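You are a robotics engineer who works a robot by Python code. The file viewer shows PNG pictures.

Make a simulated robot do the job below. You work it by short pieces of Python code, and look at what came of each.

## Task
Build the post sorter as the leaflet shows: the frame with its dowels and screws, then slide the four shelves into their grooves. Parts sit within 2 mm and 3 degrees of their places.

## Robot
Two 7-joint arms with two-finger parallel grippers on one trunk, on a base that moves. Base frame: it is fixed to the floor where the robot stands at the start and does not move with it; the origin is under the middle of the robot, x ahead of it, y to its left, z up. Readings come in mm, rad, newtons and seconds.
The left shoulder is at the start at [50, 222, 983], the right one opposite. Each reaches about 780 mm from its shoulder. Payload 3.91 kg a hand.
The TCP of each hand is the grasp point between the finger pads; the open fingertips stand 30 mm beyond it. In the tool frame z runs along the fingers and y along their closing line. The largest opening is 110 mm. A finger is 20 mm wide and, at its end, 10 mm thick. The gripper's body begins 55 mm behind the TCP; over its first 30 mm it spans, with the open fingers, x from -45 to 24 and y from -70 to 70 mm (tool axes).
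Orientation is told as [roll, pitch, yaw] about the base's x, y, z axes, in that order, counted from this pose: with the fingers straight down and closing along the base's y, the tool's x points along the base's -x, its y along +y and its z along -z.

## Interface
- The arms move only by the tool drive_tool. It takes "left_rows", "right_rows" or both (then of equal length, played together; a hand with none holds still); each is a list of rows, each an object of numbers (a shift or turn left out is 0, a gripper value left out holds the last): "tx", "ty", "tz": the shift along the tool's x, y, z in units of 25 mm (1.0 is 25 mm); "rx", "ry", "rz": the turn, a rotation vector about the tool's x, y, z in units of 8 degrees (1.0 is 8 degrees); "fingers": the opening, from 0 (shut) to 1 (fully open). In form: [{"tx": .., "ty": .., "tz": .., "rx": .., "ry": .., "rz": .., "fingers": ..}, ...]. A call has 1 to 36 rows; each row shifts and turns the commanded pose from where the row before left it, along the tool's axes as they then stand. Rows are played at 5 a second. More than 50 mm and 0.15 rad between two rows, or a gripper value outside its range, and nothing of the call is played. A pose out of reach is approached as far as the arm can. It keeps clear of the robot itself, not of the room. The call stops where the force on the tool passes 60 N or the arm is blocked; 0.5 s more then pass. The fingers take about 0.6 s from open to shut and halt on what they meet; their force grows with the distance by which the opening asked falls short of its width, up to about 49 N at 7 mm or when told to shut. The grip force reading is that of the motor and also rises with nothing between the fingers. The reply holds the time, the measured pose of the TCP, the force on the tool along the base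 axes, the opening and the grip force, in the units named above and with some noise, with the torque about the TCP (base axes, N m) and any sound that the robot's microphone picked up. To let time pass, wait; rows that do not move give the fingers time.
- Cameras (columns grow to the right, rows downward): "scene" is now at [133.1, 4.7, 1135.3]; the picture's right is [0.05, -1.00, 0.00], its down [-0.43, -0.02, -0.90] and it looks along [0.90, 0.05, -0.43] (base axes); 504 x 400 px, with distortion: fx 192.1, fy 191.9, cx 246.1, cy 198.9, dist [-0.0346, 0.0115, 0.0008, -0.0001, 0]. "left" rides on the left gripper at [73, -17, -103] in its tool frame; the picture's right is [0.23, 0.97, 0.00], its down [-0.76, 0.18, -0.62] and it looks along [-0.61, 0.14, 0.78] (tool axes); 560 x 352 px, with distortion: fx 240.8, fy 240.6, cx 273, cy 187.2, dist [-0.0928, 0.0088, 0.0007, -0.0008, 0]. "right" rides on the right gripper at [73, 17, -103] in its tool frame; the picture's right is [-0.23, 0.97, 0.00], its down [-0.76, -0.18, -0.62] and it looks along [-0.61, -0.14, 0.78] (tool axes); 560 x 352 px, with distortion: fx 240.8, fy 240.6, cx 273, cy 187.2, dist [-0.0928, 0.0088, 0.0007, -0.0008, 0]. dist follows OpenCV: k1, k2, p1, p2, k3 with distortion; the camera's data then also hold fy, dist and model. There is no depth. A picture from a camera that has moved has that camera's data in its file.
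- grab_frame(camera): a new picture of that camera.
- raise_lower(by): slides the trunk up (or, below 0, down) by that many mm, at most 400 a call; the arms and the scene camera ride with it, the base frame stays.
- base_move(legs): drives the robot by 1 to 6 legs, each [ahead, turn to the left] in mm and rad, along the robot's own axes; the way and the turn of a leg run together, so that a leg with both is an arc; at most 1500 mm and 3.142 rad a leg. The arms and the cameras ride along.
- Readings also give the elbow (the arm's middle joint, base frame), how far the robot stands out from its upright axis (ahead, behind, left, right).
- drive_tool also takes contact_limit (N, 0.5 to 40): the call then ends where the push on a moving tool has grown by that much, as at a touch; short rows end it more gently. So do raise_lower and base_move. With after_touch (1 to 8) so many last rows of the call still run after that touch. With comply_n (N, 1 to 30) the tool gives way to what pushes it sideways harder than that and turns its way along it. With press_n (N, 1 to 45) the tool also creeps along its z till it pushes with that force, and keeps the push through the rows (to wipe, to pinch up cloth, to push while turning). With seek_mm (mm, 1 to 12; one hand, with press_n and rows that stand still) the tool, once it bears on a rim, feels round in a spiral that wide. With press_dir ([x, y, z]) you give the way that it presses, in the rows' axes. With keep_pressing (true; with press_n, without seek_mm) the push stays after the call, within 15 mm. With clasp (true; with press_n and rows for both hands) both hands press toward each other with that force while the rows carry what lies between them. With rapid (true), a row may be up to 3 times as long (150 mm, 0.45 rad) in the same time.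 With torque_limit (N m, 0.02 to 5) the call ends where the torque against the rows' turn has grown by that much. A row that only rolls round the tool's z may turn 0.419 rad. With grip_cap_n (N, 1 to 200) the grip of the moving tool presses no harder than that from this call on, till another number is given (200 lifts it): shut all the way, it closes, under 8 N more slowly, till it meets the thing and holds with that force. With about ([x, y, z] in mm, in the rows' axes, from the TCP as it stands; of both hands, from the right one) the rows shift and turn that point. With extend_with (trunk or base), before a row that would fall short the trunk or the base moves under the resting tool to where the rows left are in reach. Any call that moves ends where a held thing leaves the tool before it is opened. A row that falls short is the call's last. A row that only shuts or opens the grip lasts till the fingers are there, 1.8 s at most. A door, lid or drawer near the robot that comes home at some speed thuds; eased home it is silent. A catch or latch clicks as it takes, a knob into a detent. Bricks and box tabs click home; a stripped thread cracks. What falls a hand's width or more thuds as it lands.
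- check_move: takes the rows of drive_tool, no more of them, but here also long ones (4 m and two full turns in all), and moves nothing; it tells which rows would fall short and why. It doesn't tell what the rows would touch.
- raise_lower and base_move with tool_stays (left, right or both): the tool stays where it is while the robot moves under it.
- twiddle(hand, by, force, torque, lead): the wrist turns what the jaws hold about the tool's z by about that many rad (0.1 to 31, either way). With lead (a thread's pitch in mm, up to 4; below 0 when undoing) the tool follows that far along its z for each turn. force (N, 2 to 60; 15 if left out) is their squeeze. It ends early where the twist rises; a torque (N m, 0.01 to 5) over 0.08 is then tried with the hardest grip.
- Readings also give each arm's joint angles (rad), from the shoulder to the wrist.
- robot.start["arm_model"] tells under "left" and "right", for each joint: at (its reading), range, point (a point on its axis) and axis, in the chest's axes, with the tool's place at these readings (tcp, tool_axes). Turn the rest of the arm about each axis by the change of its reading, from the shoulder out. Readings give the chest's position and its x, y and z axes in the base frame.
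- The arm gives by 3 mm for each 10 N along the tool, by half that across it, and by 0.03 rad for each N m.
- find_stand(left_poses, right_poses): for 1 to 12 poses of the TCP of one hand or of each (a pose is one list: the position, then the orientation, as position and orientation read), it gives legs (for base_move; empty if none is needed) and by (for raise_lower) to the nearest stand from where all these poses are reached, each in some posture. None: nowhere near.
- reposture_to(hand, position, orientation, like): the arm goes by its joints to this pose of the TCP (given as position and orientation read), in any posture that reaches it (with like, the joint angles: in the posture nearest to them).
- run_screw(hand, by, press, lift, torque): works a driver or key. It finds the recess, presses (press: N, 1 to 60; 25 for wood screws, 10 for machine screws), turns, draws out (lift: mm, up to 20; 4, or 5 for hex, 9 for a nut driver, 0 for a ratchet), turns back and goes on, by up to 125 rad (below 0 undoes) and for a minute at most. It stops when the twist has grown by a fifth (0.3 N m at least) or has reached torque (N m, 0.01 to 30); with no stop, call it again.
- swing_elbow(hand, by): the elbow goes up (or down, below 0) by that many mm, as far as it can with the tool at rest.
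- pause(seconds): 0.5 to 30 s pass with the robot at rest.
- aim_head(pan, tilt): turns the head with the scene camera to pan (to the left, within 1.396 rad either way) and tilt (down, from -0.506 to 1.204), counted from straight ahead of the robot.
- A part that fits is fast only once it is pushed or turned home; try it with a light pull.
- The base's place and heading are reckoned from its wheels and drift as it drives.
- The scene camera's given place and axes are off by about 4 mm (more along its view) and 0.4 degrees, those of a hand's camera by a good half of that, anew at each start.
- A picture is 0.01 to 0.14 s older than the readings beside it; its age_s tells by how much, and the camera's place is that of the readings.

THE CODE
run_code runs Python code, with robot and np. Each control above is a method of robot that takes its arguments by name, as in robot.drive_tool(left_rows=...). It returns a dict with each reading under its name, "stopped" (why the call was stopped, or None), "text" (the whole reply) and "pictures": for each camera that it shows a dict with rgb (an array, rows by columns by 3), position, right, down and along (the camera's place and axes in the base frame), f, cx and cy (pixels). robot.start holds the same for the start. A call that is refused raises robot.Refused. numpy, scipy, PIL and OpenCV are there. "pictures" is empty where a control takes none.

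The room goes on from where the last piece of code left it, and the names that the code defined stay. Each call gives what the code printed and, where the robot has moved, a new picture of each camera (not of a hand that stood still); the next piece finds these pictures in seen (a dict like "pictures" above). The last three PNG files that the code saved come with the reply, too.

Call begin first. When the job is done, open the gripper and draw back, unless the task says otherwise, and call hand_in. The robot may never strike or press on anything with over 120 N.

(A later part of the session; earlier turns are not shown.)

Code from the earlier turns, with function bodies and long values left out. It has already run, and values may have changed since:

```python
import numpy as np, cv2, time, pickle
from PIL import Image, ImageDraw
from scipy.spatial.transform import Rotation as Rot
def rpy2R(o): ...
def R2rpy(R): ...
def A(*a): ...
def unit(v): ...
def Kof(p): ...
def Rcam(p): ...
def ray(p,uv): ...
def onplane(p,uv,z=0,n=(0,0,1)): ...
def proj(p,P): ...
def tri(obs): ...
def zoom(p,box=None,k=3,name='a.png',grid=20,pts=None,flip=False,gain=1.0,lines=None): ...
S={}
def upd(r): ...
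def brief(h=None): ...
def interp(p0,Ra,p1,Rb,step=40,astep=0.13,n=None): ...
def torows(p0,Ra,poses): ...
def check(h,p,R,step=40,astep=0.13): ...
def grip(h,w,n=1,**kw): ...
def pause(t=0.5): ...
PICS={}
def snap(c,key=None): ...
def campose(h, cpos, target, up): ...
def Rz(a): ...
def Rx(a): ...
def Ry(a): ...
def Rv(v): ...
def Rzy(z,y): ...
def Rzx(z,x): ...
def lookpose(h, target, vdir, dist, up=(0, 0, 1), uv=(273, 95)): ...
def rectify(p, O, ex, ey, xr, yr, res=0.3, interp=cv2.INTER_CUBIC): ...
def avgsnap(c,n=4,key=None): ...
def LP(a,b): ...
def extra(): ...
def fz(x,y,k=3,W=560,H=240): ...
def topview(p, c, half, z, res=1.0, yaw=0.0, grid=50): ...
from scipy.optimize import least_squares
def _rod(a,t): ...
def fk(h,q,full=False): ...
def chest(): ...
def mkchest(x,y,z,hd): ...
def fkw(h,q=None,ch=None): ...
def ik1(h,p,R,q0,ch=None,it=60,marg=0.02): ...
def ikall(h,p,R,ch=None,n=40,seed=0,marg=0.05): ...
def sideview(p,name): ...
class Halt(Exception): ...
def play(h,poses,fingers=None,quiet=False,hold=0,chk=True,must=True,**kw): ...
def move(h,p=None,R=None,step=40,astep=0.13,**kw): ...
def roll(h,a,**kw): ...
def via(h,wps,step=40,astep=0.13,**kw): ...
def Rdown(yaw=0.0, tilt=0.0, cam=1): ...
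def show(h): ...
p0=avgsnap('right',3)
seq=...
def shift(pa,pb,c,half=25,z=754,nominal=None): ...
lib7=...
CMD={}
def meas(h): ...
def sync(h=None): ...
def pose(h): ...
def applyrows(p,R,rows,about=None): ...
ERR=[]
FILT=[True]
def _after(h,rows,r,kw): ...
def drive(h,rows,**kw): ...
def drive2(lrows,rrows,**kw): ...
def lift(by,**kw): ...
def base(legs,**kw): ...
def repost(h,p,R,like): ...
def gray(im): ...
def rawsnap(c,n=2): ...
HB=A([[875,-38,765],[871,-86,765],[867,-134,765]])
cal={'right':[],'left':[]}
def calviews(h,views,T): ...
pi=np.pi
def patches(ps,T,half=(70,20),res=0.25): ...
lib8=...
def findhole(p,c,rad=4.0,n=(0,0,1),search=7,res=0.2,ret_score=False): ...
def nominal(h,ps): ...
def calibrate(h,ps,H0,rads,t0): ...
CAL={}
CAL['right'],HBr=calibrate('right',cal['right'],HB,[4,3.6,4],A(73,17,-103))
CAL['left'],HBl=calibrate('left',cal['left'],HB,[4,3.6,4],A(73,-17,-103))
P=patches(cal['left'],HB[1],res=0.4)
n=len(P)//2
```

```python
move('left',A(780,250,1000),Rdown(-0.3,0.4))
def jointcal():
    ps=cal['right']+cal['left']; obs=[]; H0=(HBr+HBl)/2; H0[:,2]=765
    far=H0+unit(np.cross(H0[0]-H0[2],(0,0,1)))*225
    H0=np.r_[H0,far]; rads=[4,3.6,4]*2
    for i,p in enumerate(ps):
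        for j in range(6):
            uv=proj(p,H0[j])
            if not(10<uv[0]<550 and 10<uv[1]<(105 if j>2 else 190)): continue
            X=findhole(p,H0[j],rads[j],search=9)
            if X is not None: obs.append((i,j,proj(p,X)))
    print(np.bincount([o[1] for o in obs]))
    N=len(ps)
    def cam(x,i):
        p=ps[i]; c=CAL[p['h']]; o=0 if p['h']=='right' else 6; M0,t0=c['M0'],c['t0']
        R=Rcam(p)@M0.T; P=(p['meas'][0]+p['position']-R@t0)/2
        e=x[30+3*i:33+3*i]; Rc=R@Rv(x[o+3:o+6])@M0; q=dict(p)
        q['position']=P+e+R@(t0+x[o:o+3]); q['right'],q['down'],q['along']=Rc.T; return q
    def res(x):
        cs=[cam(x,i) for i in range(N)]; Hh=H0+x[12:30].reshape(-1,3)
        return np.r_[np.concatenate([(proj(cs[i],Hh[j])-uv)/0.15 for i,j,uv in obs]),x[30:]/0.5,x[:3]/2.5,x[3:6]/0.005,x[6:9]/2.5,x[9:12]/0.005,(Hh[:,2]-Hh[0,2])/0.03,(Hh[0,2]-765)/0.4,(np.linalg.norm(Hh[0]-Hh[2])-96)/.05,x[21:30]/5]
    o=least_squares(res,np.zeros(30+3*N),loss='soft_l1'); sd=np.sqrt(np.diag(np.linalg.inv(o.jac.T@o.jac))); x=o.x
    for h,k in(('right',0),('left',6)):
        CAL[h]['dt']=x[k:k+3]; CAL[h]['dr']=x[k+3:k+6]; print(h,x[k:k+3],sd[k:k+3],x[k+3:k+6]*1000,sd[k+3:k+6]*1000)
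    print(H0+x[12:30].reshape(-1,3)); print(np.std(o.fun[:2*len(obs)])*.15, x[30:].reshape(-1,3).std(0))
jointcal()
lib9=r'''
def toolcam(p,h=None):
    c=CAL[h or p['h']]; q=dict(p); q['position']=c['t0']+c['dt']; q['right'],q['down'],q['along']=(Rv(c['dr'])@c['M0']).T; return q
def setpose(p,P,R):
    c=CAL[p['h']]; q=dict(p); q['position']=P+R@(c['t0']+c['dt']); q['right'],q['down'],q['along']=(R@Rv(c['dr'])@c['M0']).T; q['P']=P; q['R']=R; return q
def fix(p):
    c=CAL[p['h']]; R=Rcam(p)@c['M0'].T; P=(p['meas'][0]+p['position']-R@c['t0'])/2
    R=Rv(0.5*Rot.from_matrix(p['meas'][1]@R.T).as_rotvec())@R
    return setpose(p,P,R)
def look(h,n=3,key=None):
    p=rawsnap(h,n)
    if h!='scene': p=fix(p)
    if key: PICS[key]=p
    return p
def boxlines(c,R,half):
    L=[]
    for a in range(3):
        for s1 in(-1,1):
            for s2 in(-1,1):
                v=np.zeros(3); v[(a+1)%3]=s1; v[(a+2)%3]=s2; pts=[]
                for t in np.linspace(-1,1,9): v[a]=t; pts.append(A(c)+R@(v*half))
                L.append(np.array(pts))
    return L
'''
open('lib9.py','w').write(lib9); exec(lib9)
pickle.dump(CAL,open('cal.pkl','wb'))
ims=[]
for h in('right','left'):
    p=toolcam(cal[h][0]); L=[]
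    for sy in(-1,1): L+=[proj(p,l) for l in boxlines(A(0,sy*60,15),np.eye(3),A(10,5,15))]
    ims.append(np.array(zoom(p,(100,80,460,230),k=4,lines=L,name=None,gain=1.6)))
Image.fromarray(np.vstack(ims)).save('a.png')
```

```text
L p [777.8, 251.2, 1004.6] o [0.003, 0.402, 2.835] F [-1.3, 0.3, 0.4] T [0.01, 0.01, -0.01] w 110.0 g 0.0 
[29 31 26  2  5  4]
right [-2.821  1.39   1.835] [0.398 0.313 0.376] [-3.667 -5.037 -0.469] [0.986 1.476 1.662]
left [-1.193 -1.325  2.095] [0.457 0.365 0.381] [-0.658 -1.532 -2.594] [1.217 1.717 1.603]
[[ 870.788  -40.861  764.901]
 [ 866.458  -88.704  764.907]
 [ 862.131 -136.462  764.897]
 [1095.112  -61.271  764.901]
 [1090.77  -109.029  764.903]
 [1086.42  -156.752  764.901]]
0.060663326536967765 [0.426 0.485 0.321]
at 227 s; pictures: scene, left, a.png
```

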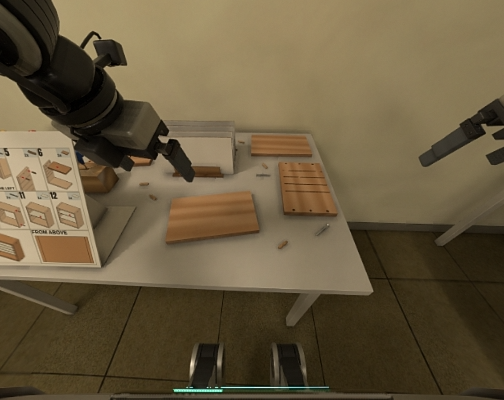

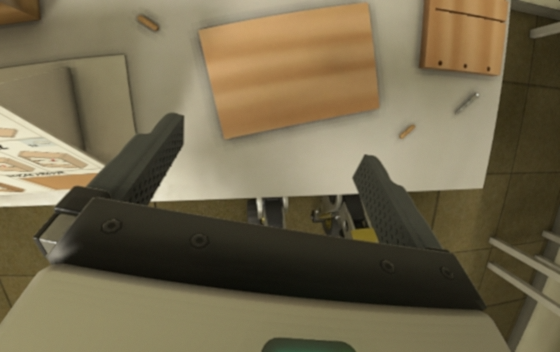

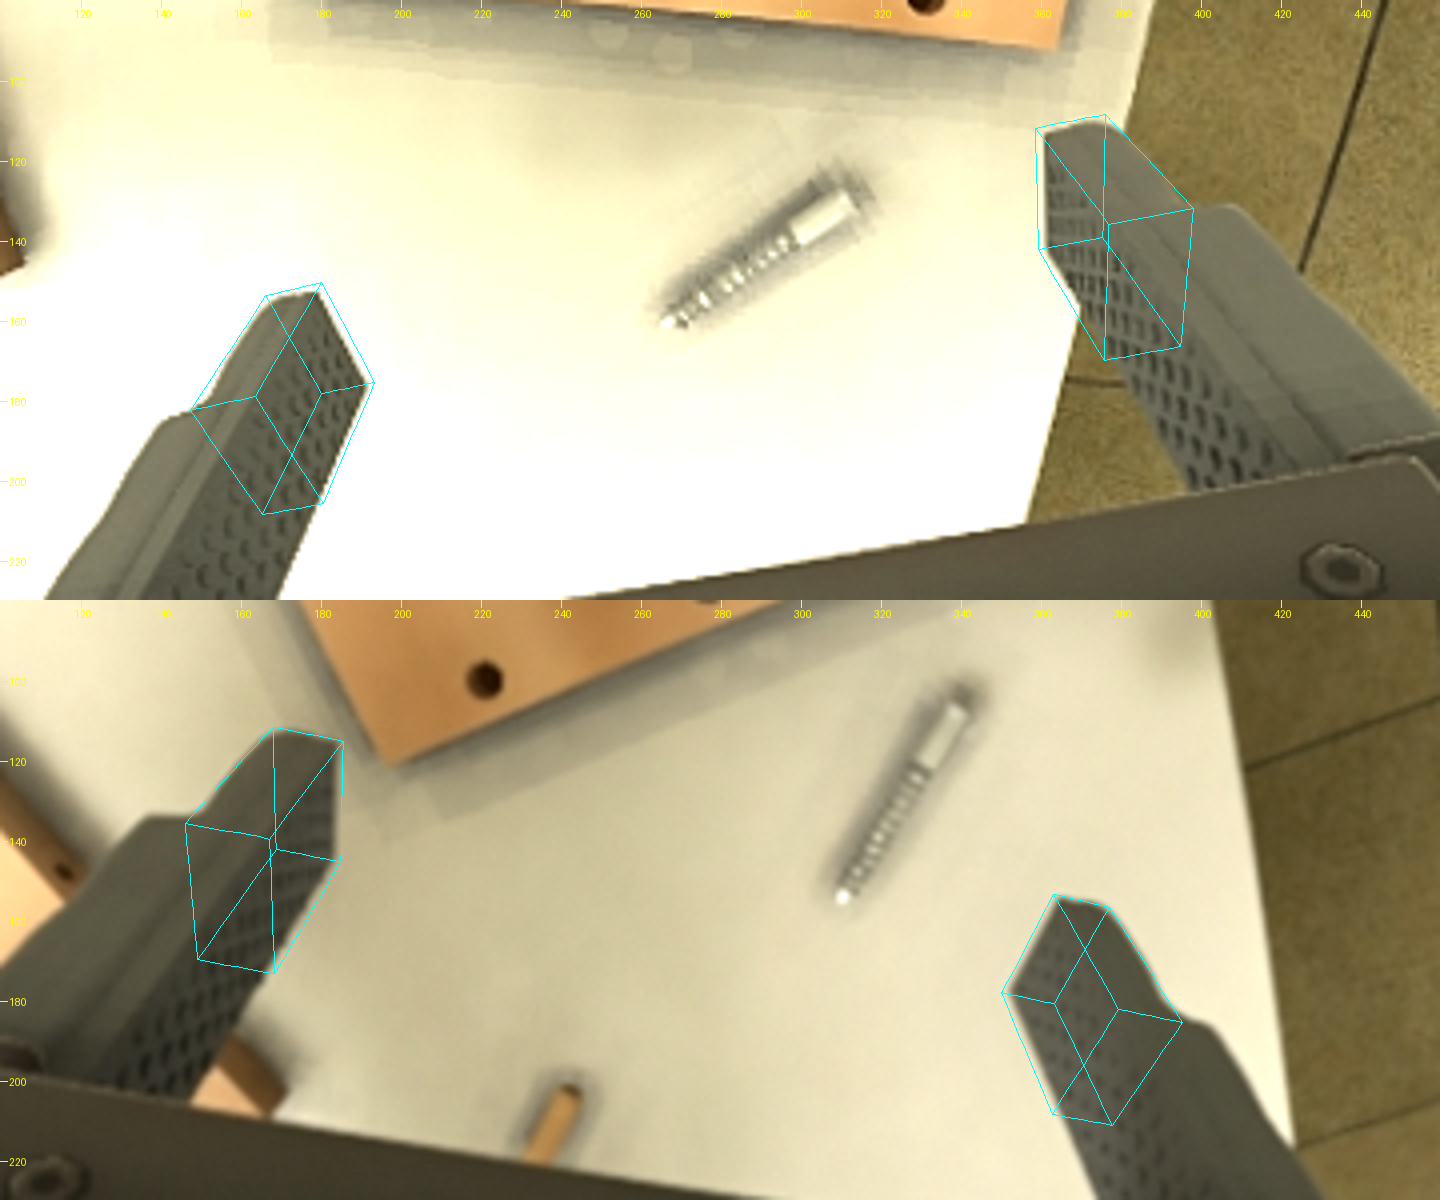

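```python
move('left',A(760,330,1150),Rdown(0,0.5))
move('right',A(800,40,1000),Rdown(0.2,0.45)); pa=look('right',key='m1')
move('right',A(740,-60,1000),Rdown(0.2,0.1)); pb=look('right',key='m2')
move('right',A(760,-150,1020),Rdown(0,0.4))
move('left',A(960,420,1130),Rdown(0,0.7)); pc=look('left',key='m3')
topview(pa,(860,180),(130,170),765,0.25,grid=20).save('a.png')
topview(pb,(720,50),(100,280),750,0.4,grid=20).save('b.png')
topview(pc,(1120,520),(200,280),750,0.4,grid=20).save('c.png')
```

```text
L p [759.9, 331.3, 1148.7] o [0.004, 0.497, -3.142] F [-0.3, 0.0, 1.2] T [-0.01, -0.01, -0.02] w 110.0 g 0.1 
R p [799.1, 43.0, 999.0] o [0.002, 0.45, -2.946] F [0.0, -1.1, -0.3] T [0.01, 0.01, 0.04] w 110.0 g 0.0 
R p [739.5, -58.6, 1001.2] o [-0.002, 0.102, -2.942] F [0.2, 0.6, -0.3] T [0.01, 0.0, -0.04] w 110.0 g 0.0 
R p [760.7, -150.1, 1018.7] o [0.003, 0.399, 3.142] F [-0.5, -0.3, -0.1] T [-0.01, -0.04, 0.03] w 110.0 g 0.0 
L p [960.7, 424.6, 1128.7] o [-0.005, 0.693, 3.141] F [-0.9, -0.5, 0.6] T [0.0, -0.02, -0.02] w 110.0 g 0.1
at 235 s; pictures: scene, right, left, a.png, b.png, c.png
```

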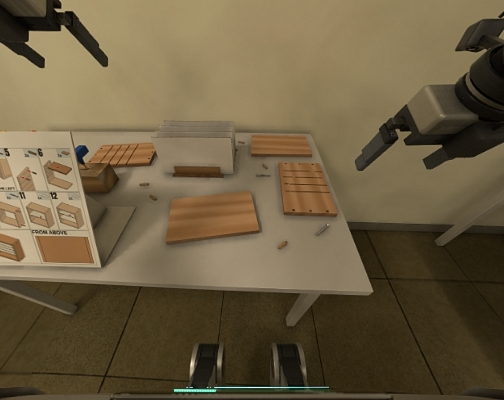

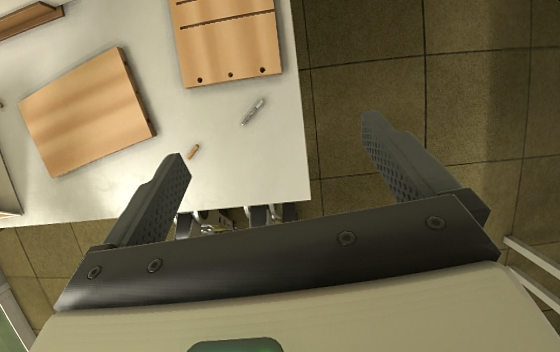

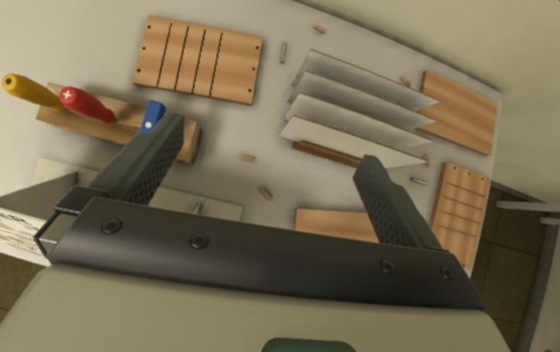

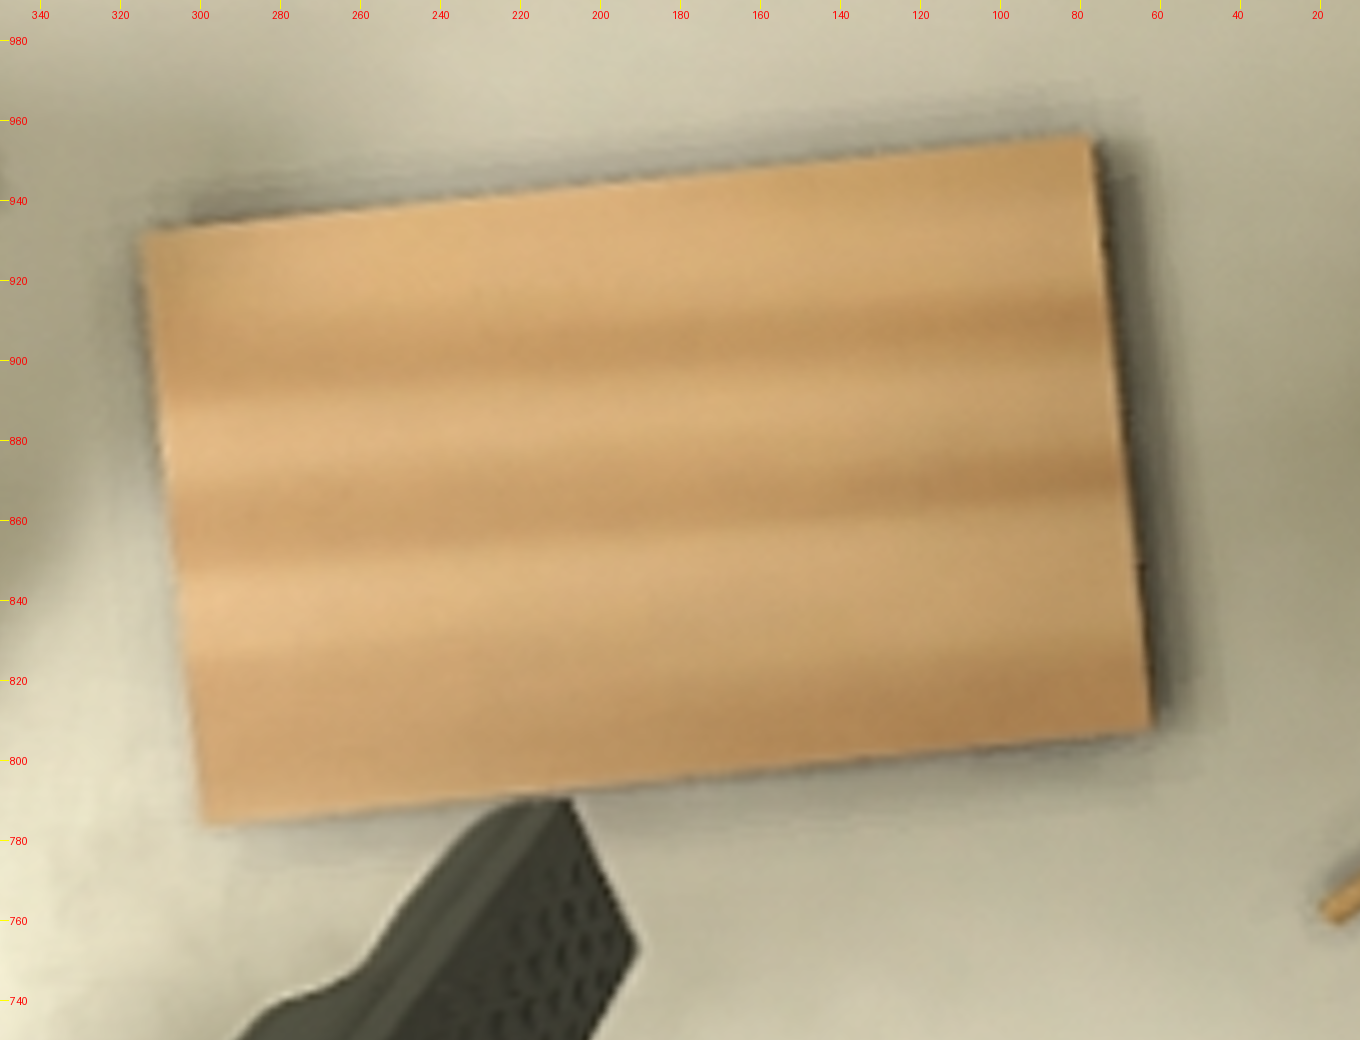

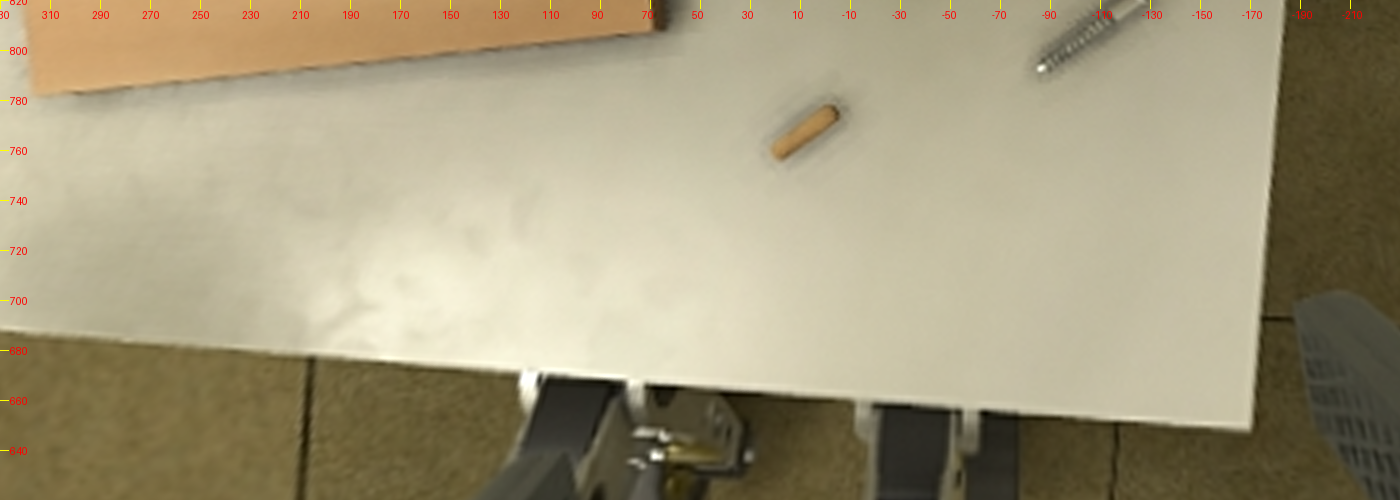

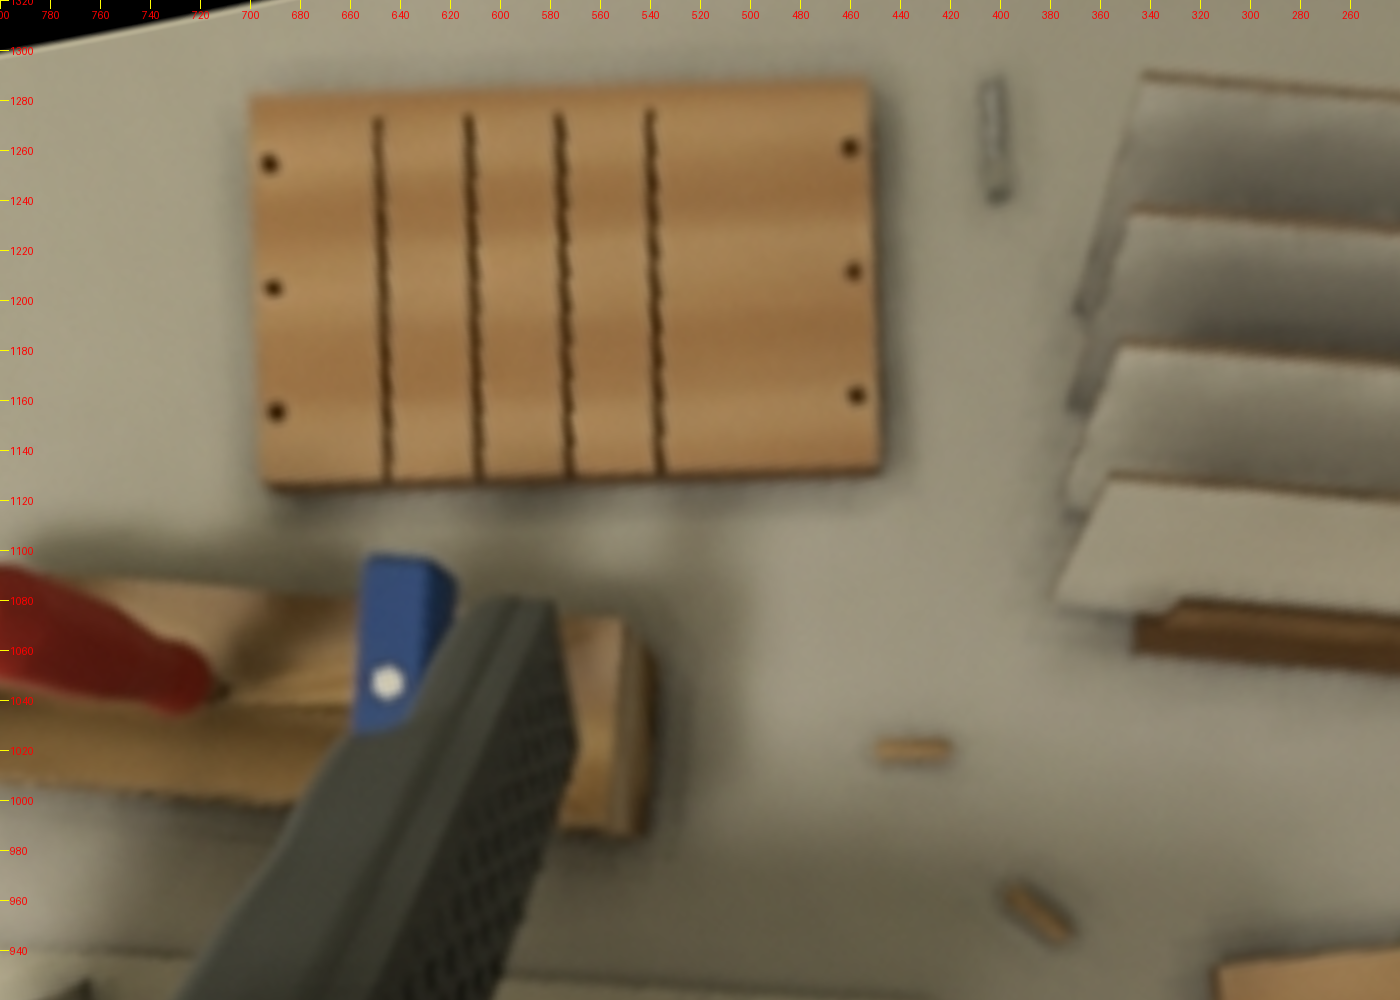

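```python
lib10=r'''
TF=dict(o=A(648.5,-170,0),a=-0.080)
RAW={}
def b2t(p): return Rz(-TF['a'])@(A(p)-TF['o'])
def t2b(p): return Rz(TF['a'])@A(p)+TF['o']
def _conv():
    Q=Rz(-TF['a'])
    for k,v in RAW.items(): S[k]=v
    for h in('left','right'):
        S[h+'_position']=b2t(RAW[h+'_position']).round(1); S[h+'_elbow']=b2t(RAW[h+'_elbow']).round(0)
        S[h+'_orientation']=R2rpy(Q@rpy2R(RAW[h+'_orientation'])).round(4)
        S[h+'_ft_force']=(Q@A(RAW[h+'_ft_force'])).round(1); S[h+'_torque']=(Q@A(RAW[h+'_torque'])).round(3)
    S['chest position']=b2t(RAW['chest position']).round(1); S['chest axes']=A(RAW['chest axes'])@Q.T
    x,y,hd=RAW['robot x, y, heading']; b=b2t([x,y,0]); S['robot x, y, heading']=A(b[0],b[1],hd-TF['a']).round(3)
def upd(r):
    for k,v in r.items():
        if k not in ('pictures','text'): RAW[k]=v
    _conv(); S['text']=r.get('text'); S['stopped']=r.get('stopped'); return r
def convpic(p):
    q=dict(p); Q=Rz(-TF['a']); q['position']=b2t(p['position'])
    for k in('right','down','along'): q[k]=Q@p[k]
    if 'P' in p: q['P']=b2t(p['P']); q['R']=Q@p['R']
    return q
def snap(c,key=None):
    p=convpic(robot.grab_frame(camera=c)['pictures'][c]); p['S']=dict(S)
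    if key: PICS[key]=p
    return p
def repost(h,p,R,like):
    r=upd(robot.reposture_to(hand=h,position=[float(v) for v in t2b(p)],orientation=[float(v) for v in R2rpy(Rz(TF['a'])@R)],like=[float(v) for v in like])); brief(h); extra(); sync(h); print(S[h+'_joint angles'],S[h+'_elbow']); return r
def shiftframe(du,dv,da,about=(0,0)):
    # features now seen at X must be at Rz(da)(X-about)+about+(du,dv)
    ab=A(about[0],about[1],0); f=lambda X: Rz(da)@(X-ab)+ab+A(du,dv,0)
    for h in CMD: CMD[h][0]=f(CMD[h][0]); CMD[h][1]=Rz(da)@CMD[h][1]
    X0=Rz(-da)@(-ab-A(du,dv,0))+ab
    TF['o']=t2b(X0); TF['a']-=da; _conv()
'''
open('lib10.py','w').write(lib10); exec(lib10)
pause(); sync(); brief(); print(S['robot x, y, heading'])
for k in('m1','m2','m3'): PICS['t'+k]=convpic(PICS[k])
move('left',A(200,560,1130),Rdown(0.3,0.8)); p1=look('left',key='t4')
move('left',A(330,480,1100),Rdown(0.0,0.8)); p2=look('left',key='t5')
zoom(p1,(0,0,560,240),k=3,name='a.png'); zoom(p2,(0,0,560,240),k=3,name='b.png'); zoom(PICS['tm3'],(0,0,560,240),k=3,name='c.png')
sc=look('scene',key='ts')
```

```text
L p [ 263.2  617.4 1129.2] o [-0.004  0.695 -3.062] F [-0.6 -0.5  0.7] T [-0.02  -0.002 -0.01 ] w 110.0 g 0.1 
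R p [ 109.2   29.1 1018.1] o [ 0.001  0.399 -3.063] F [0.9 0.2 1.1] T [ 0.001 -0.01   0.02 ] w 110.0 g 0.0 
[-266.41   262.249    0.042]
L p [ 201.7  556.9 1129.3] o [ 0.01   0.804 -2.833] F [-0.6  0.3  0.4] T [ 0.003 -0.04   0.   ] w 110.0 g 0.1 
!! cmd off [-3.4 -7.  -1. ]
L p [ 326.6  473.  1099. ] o [-0.002  0.799  3.141] F [-0.2  0.3  0.2] T [0.01  0.001 0.02 ] w 110.0 g 0.0
at 240 s; pictures: scene, left, a.png, b.png, c.png
```

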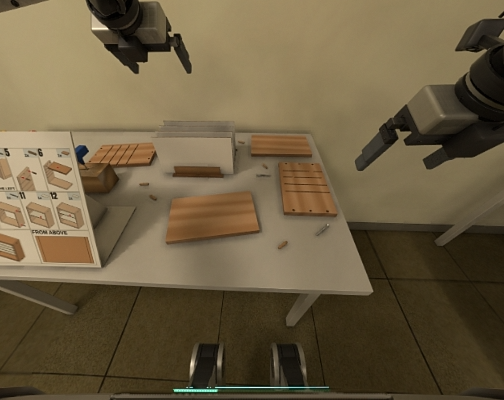

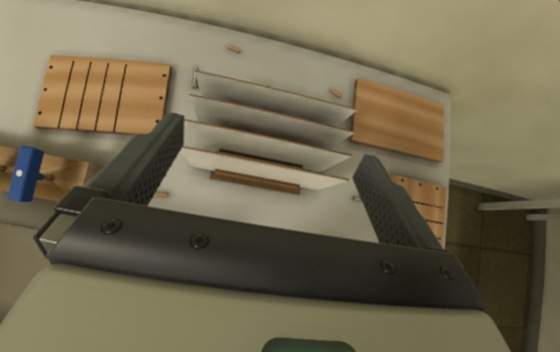

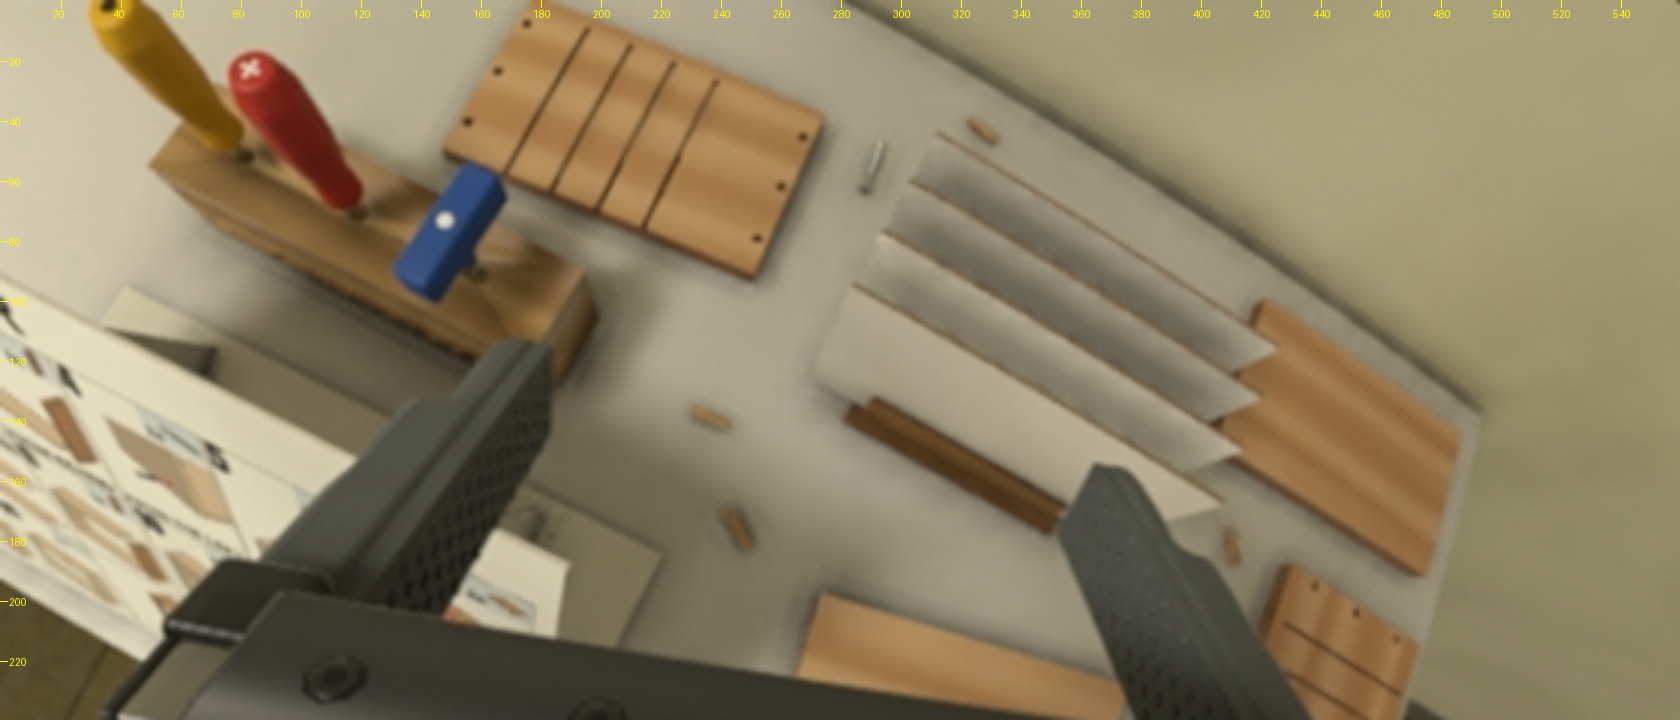

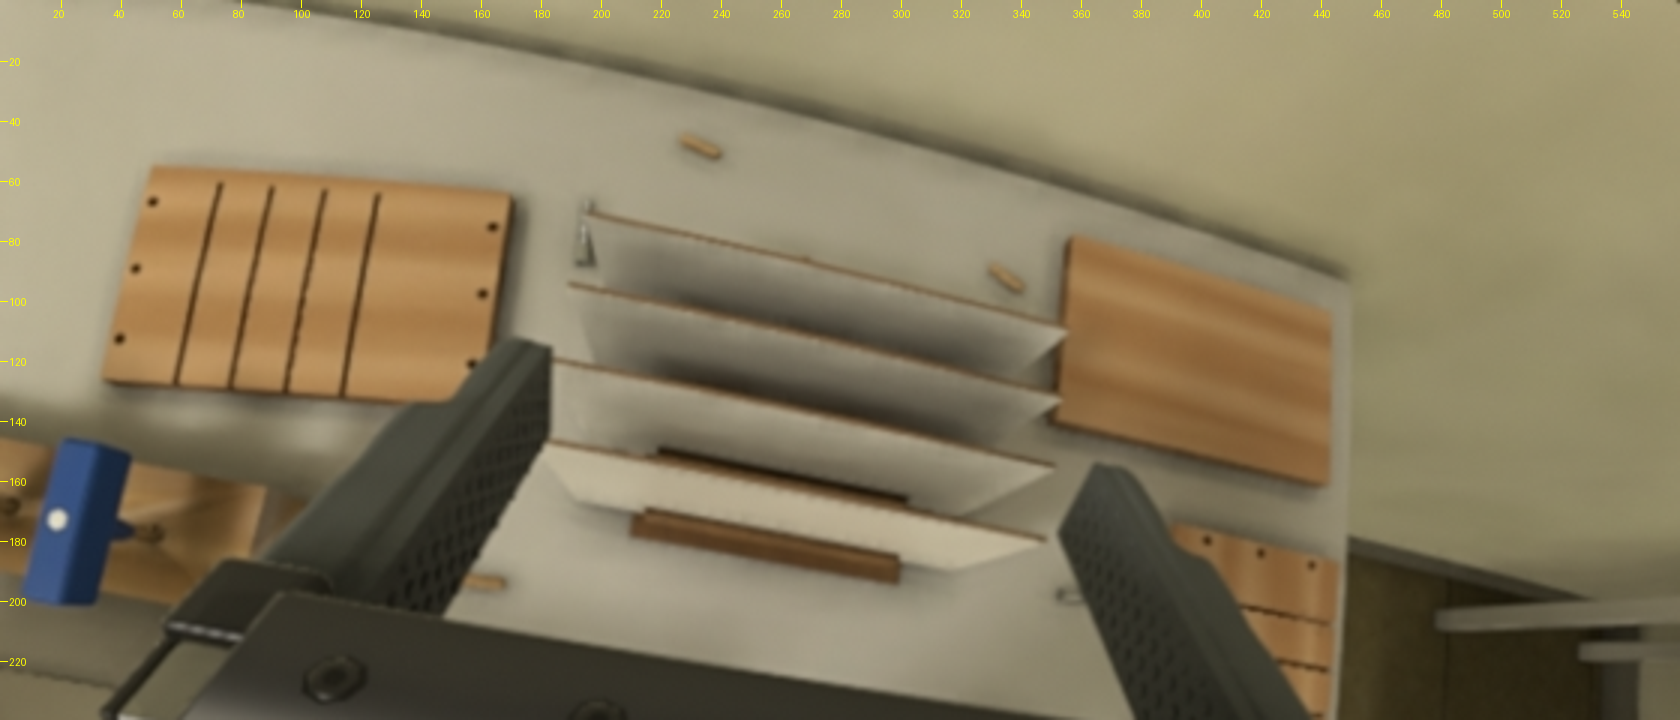

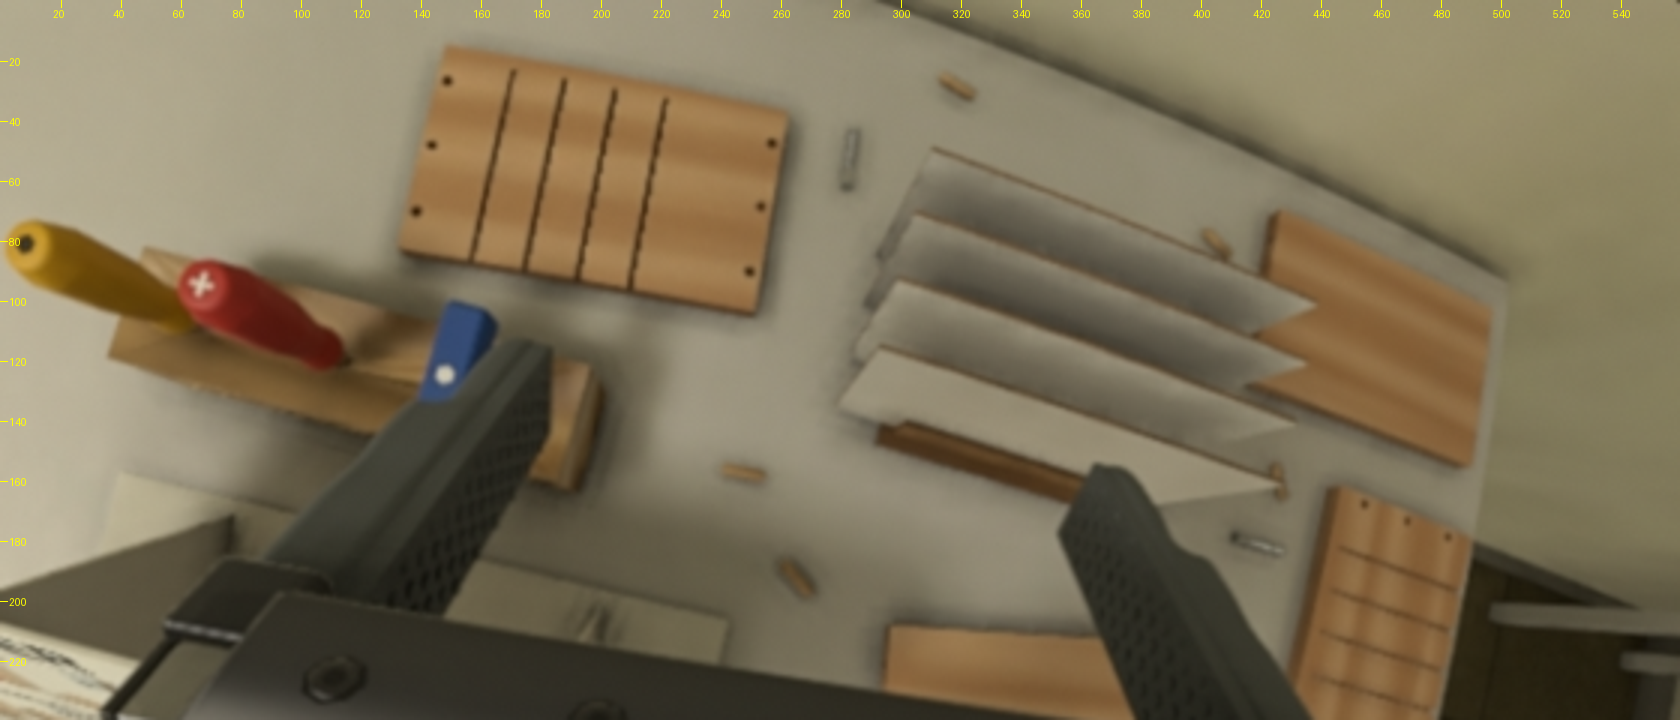

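```python
def uz(x,y,k=3,x0=0,y0=0): return ((x+.5)/k-.5+x0,(y+.5)/k-.5+y0)
p3=PICS['tm3']
def T3(name,*obs):
    X,e=tri([(p,uz(*uv)) for p,uv in obs]); print(name,X.round(1),e); return X
T3('T dot',(p1,(445,220)),(p2,(57,519)),(p3,(444,374)))
T3('T hole',(p1,(477,273)),(p2,(150,533)))
T3('red',(p1,(250,68)),(p3,(201,285)))
T3('yellow',(p1,(108,5)),(p3,(24,243)))
T3('block tl',(p1,(149,165)),(p3,(108,355)))
T3('block back r',(p1,(583,268)),(p2,(266,486)),(p3,(588,363)))
for n,a,b,c in [('s1L',(852,283),(541,439),(881,346)),('s1R',(1223,503),(1046,539),(1282,484)),('s2L',(885,231),(551,358),(896,280)),('s3L',(909,180),(568,283),(914,212)),('s4L',(936,131),(586,211),(932,148)),('s4R',(1277,348),(1069,331),(1317,303))]:
    T3(n,(p1,a),(p2,b),(p3,c))
T3('rack l',(p1,(846,419)),(p2,(631,535)),(p3,(877,443)))
T3('rack r',(p1,(1049,535)),(p2,(898,585)))
print('foot',onplane(p1,uz(662,553),752),onplane(p3,uz(121,473),752),onplane(p3,uz(727,620),752))
T3('leaf TR',(p1,(570,565)),(sc,(73*3+1,132*3+1)))
print('back corner',onplane(p2,uz(1350,283),750),onplane(p1,uz(1480,415),750))
print('A holes',onplane(p2,[uz(152,202),uz(119,338),uz(492,227),uz(473,364)],765))
print('top board',onplane(p2,[uz(1072,237),uz(1331,311),uz(1328,482),uz(1057,421)],765))
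old=dict(D1=(766,8),D2=(953,386),D3=(1018,434),D4=(1098,17),D5=(1280,102),D6=(1224,130),D7=(1257,258),D8=(1345,338),S1=(807,-106),S2=(1043,27),S3=(1263,403),S4=(1246,316))
for k,v in old.items(): print(k,b2t([v[0],v[1],0])[:2].round(0),end='; ')
print(b2t([870.8,-40.9,765]),b2t([1086.4,-156.8,765]))
topview(sc,(300,400),(450,600),750,1.0).save('a.png')
```

```text
T dot [310.2 788.3 883.7] [[0.2, 0.4], [-0.6, -0.9], [0.1, 0.5]]
T hole [312.6 790.1 820.8] [[0.3, 0.6], [-0.6, -0.5]]
red [310.6 871.2 946.4] [[0.1, 0.0], [-0.1, 0.0]]
yellow [310.  958.3 943.1] [[0.1, 0.0], [-0.2, 0.0]]
block tl [ 281.5 1017.9  812.3] [[0.2, 0.0], [-0.2, 0.0]]
block back r [350.  738.9 814.9] [[0.5, 0.5], [-0.7, -1.1], [-0.2, 0.7]]
s1L [386.6 581.8 887.1] [[1.0, 1.7], [-1.7, -1.9], [-0.2, 0.4]]
s1R [383.1 333.9 893.5] [[0.2, 0.2], [-0.3, -0.5], [0.0, 0.3]]
s2L [422.7 582.5 891.7] [[-0.5, 0.6], [-0.4, -0.7], [0.7, -0.1]]
s3L [461.2 583.5 891.5] [[0.3, 0.5], [-0.5, -0.9], [-0.1, 0.4]]
s4L [498.9 583.3 893.4] [[0.4, 0.6], [-0.5, -0.9], [-0.2, 0.3]]
s4R [496.2 333.7 894.2] [[0.3, 0.3], [-0.4, -1.1], [-0.2, 0.7]]
rack l [367.1 546.9 754.8] [[-0.0, 0.4], [-0.4, -0.8], [0.2, 0.4]]
rack r [365.5 369.3 753.6] [[0.4, 0.5], [-0.6, -0.4]]
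foot [220.462 616.929 752.   ] [ 211.452 1036.252  752.   ] [220.552 616.975 752.   ]
leaf TR [ 182.3  613.3 1007.6] [[4.5, -1.2], [-2.9, 0.5]]
back corner [698.613  -0.953 750.   ] [701.653   1.42  750.   ]
A holes [[523.842 897.084 765.   ]
 [429.312 886.828 765.   ]
 [548.442 674.364 765.   ]
 [453.513 663.028 765.   ]]
top board [[646.735 274.77  765.   ]
 [653.507  35.158 765.   ]
 [504.979  34.88  765.   ]
 [499.298 272.638 765.   ]]
D1 [103. 187.]; D2 [259. 579.]; D3 [320. 632.]; D4 [433. 222.]; D5 [608. 322.]; D6 [550. 345.]; D7 [572. 475.]; D8 [654. 562.]; S1 [153.  76.]; S2 [377. 228.]; S3 [567. 620.]; S4 [557. 532.]; [211.272 146.452 765.   ] [435.445  48.152 765.   ]
at 240 s; pictures: a.png
```

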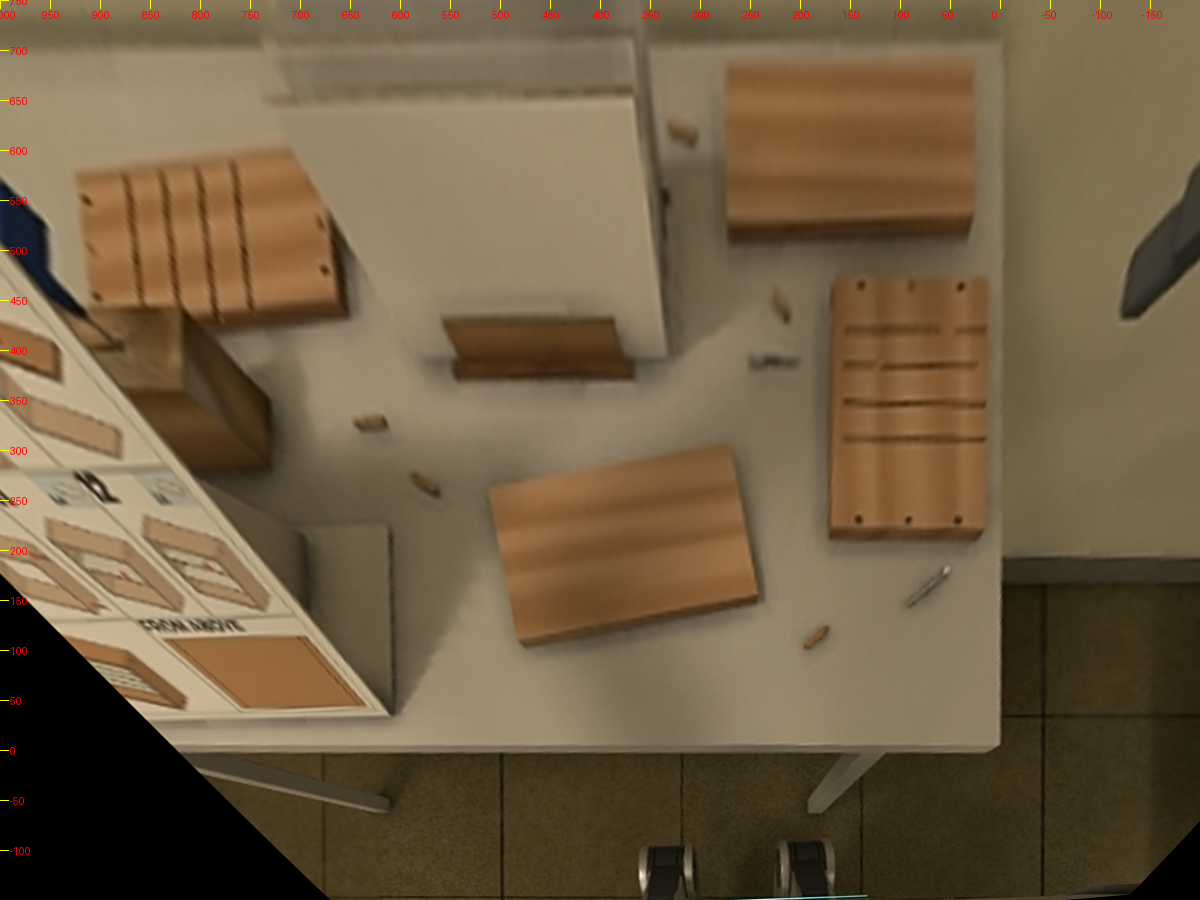

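```python
move('left',A(130,560,1150),Rdown(0,0.6))
upd(robot.aim_head(pan=-0.2,tilt=0.3))
ims=[]
def toolview(p,P,R,ax,name=None):
    e=R[:,ax]; im=rectify(p,P,e,R[:,2],(-130,130),(-280,50),0.4)
    I=Image.fromarray(np.clip(im*1.7,0,255).astype(np.uint8)); D=ImageDraw.Draw(I)
    for g in range(-120,130,20): u=(g+130)/.4; D.line([(u,0),(u,825)],fill=(0,200,200) if g==0 else (110,110,110)); D.text((u+1,2),str(g),fill=(255,0,0))
    for g in range(-280,50,20): v=(g+280)/.4; D.line([(0,v),(14,v)],fill=(255,255,0)); D.text((16,v-5),str(g),fill=(255,0,0))
    return np.array(I)
move('right',A(260,190,1000),Rdown(0,0.0),fingers=25); sc=look('scene'); ims.append(toolview(sc,*meas('right'),1))
move('right',A(260,190,1000),Rdown(-np.pi/2-.15,0.0)); sc=look('scene'); ims.append(toolview(sc,*meas('right'),0))
Image.fromarray(np.hstack(ims)).save('a.png')
```

```text
L p [ 131.7  564.1 1152.2] o [0.003 0.607 3.141] F [-0.3 -0.1  0.7] T [0.019 0.012 0.02 ] w 110.0 g 0.1 
R p [ 257.1  189.8 1002.1] o [-0.001 -0.002 -3.141] F [-0.1 -0.2  0.9] T [0.009 0.011 0.   ] w 25.0 g 0.0 
R p [ 262.3  191.2 1001.1] o [ 0.002 -0.003  1.422] F [ 0.5 -0.1  1.5] T [-0.019 -0.012  0.03 ] w 25.0 g 0.0
at 248 s; pictures: scene, right, left, a.png
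```

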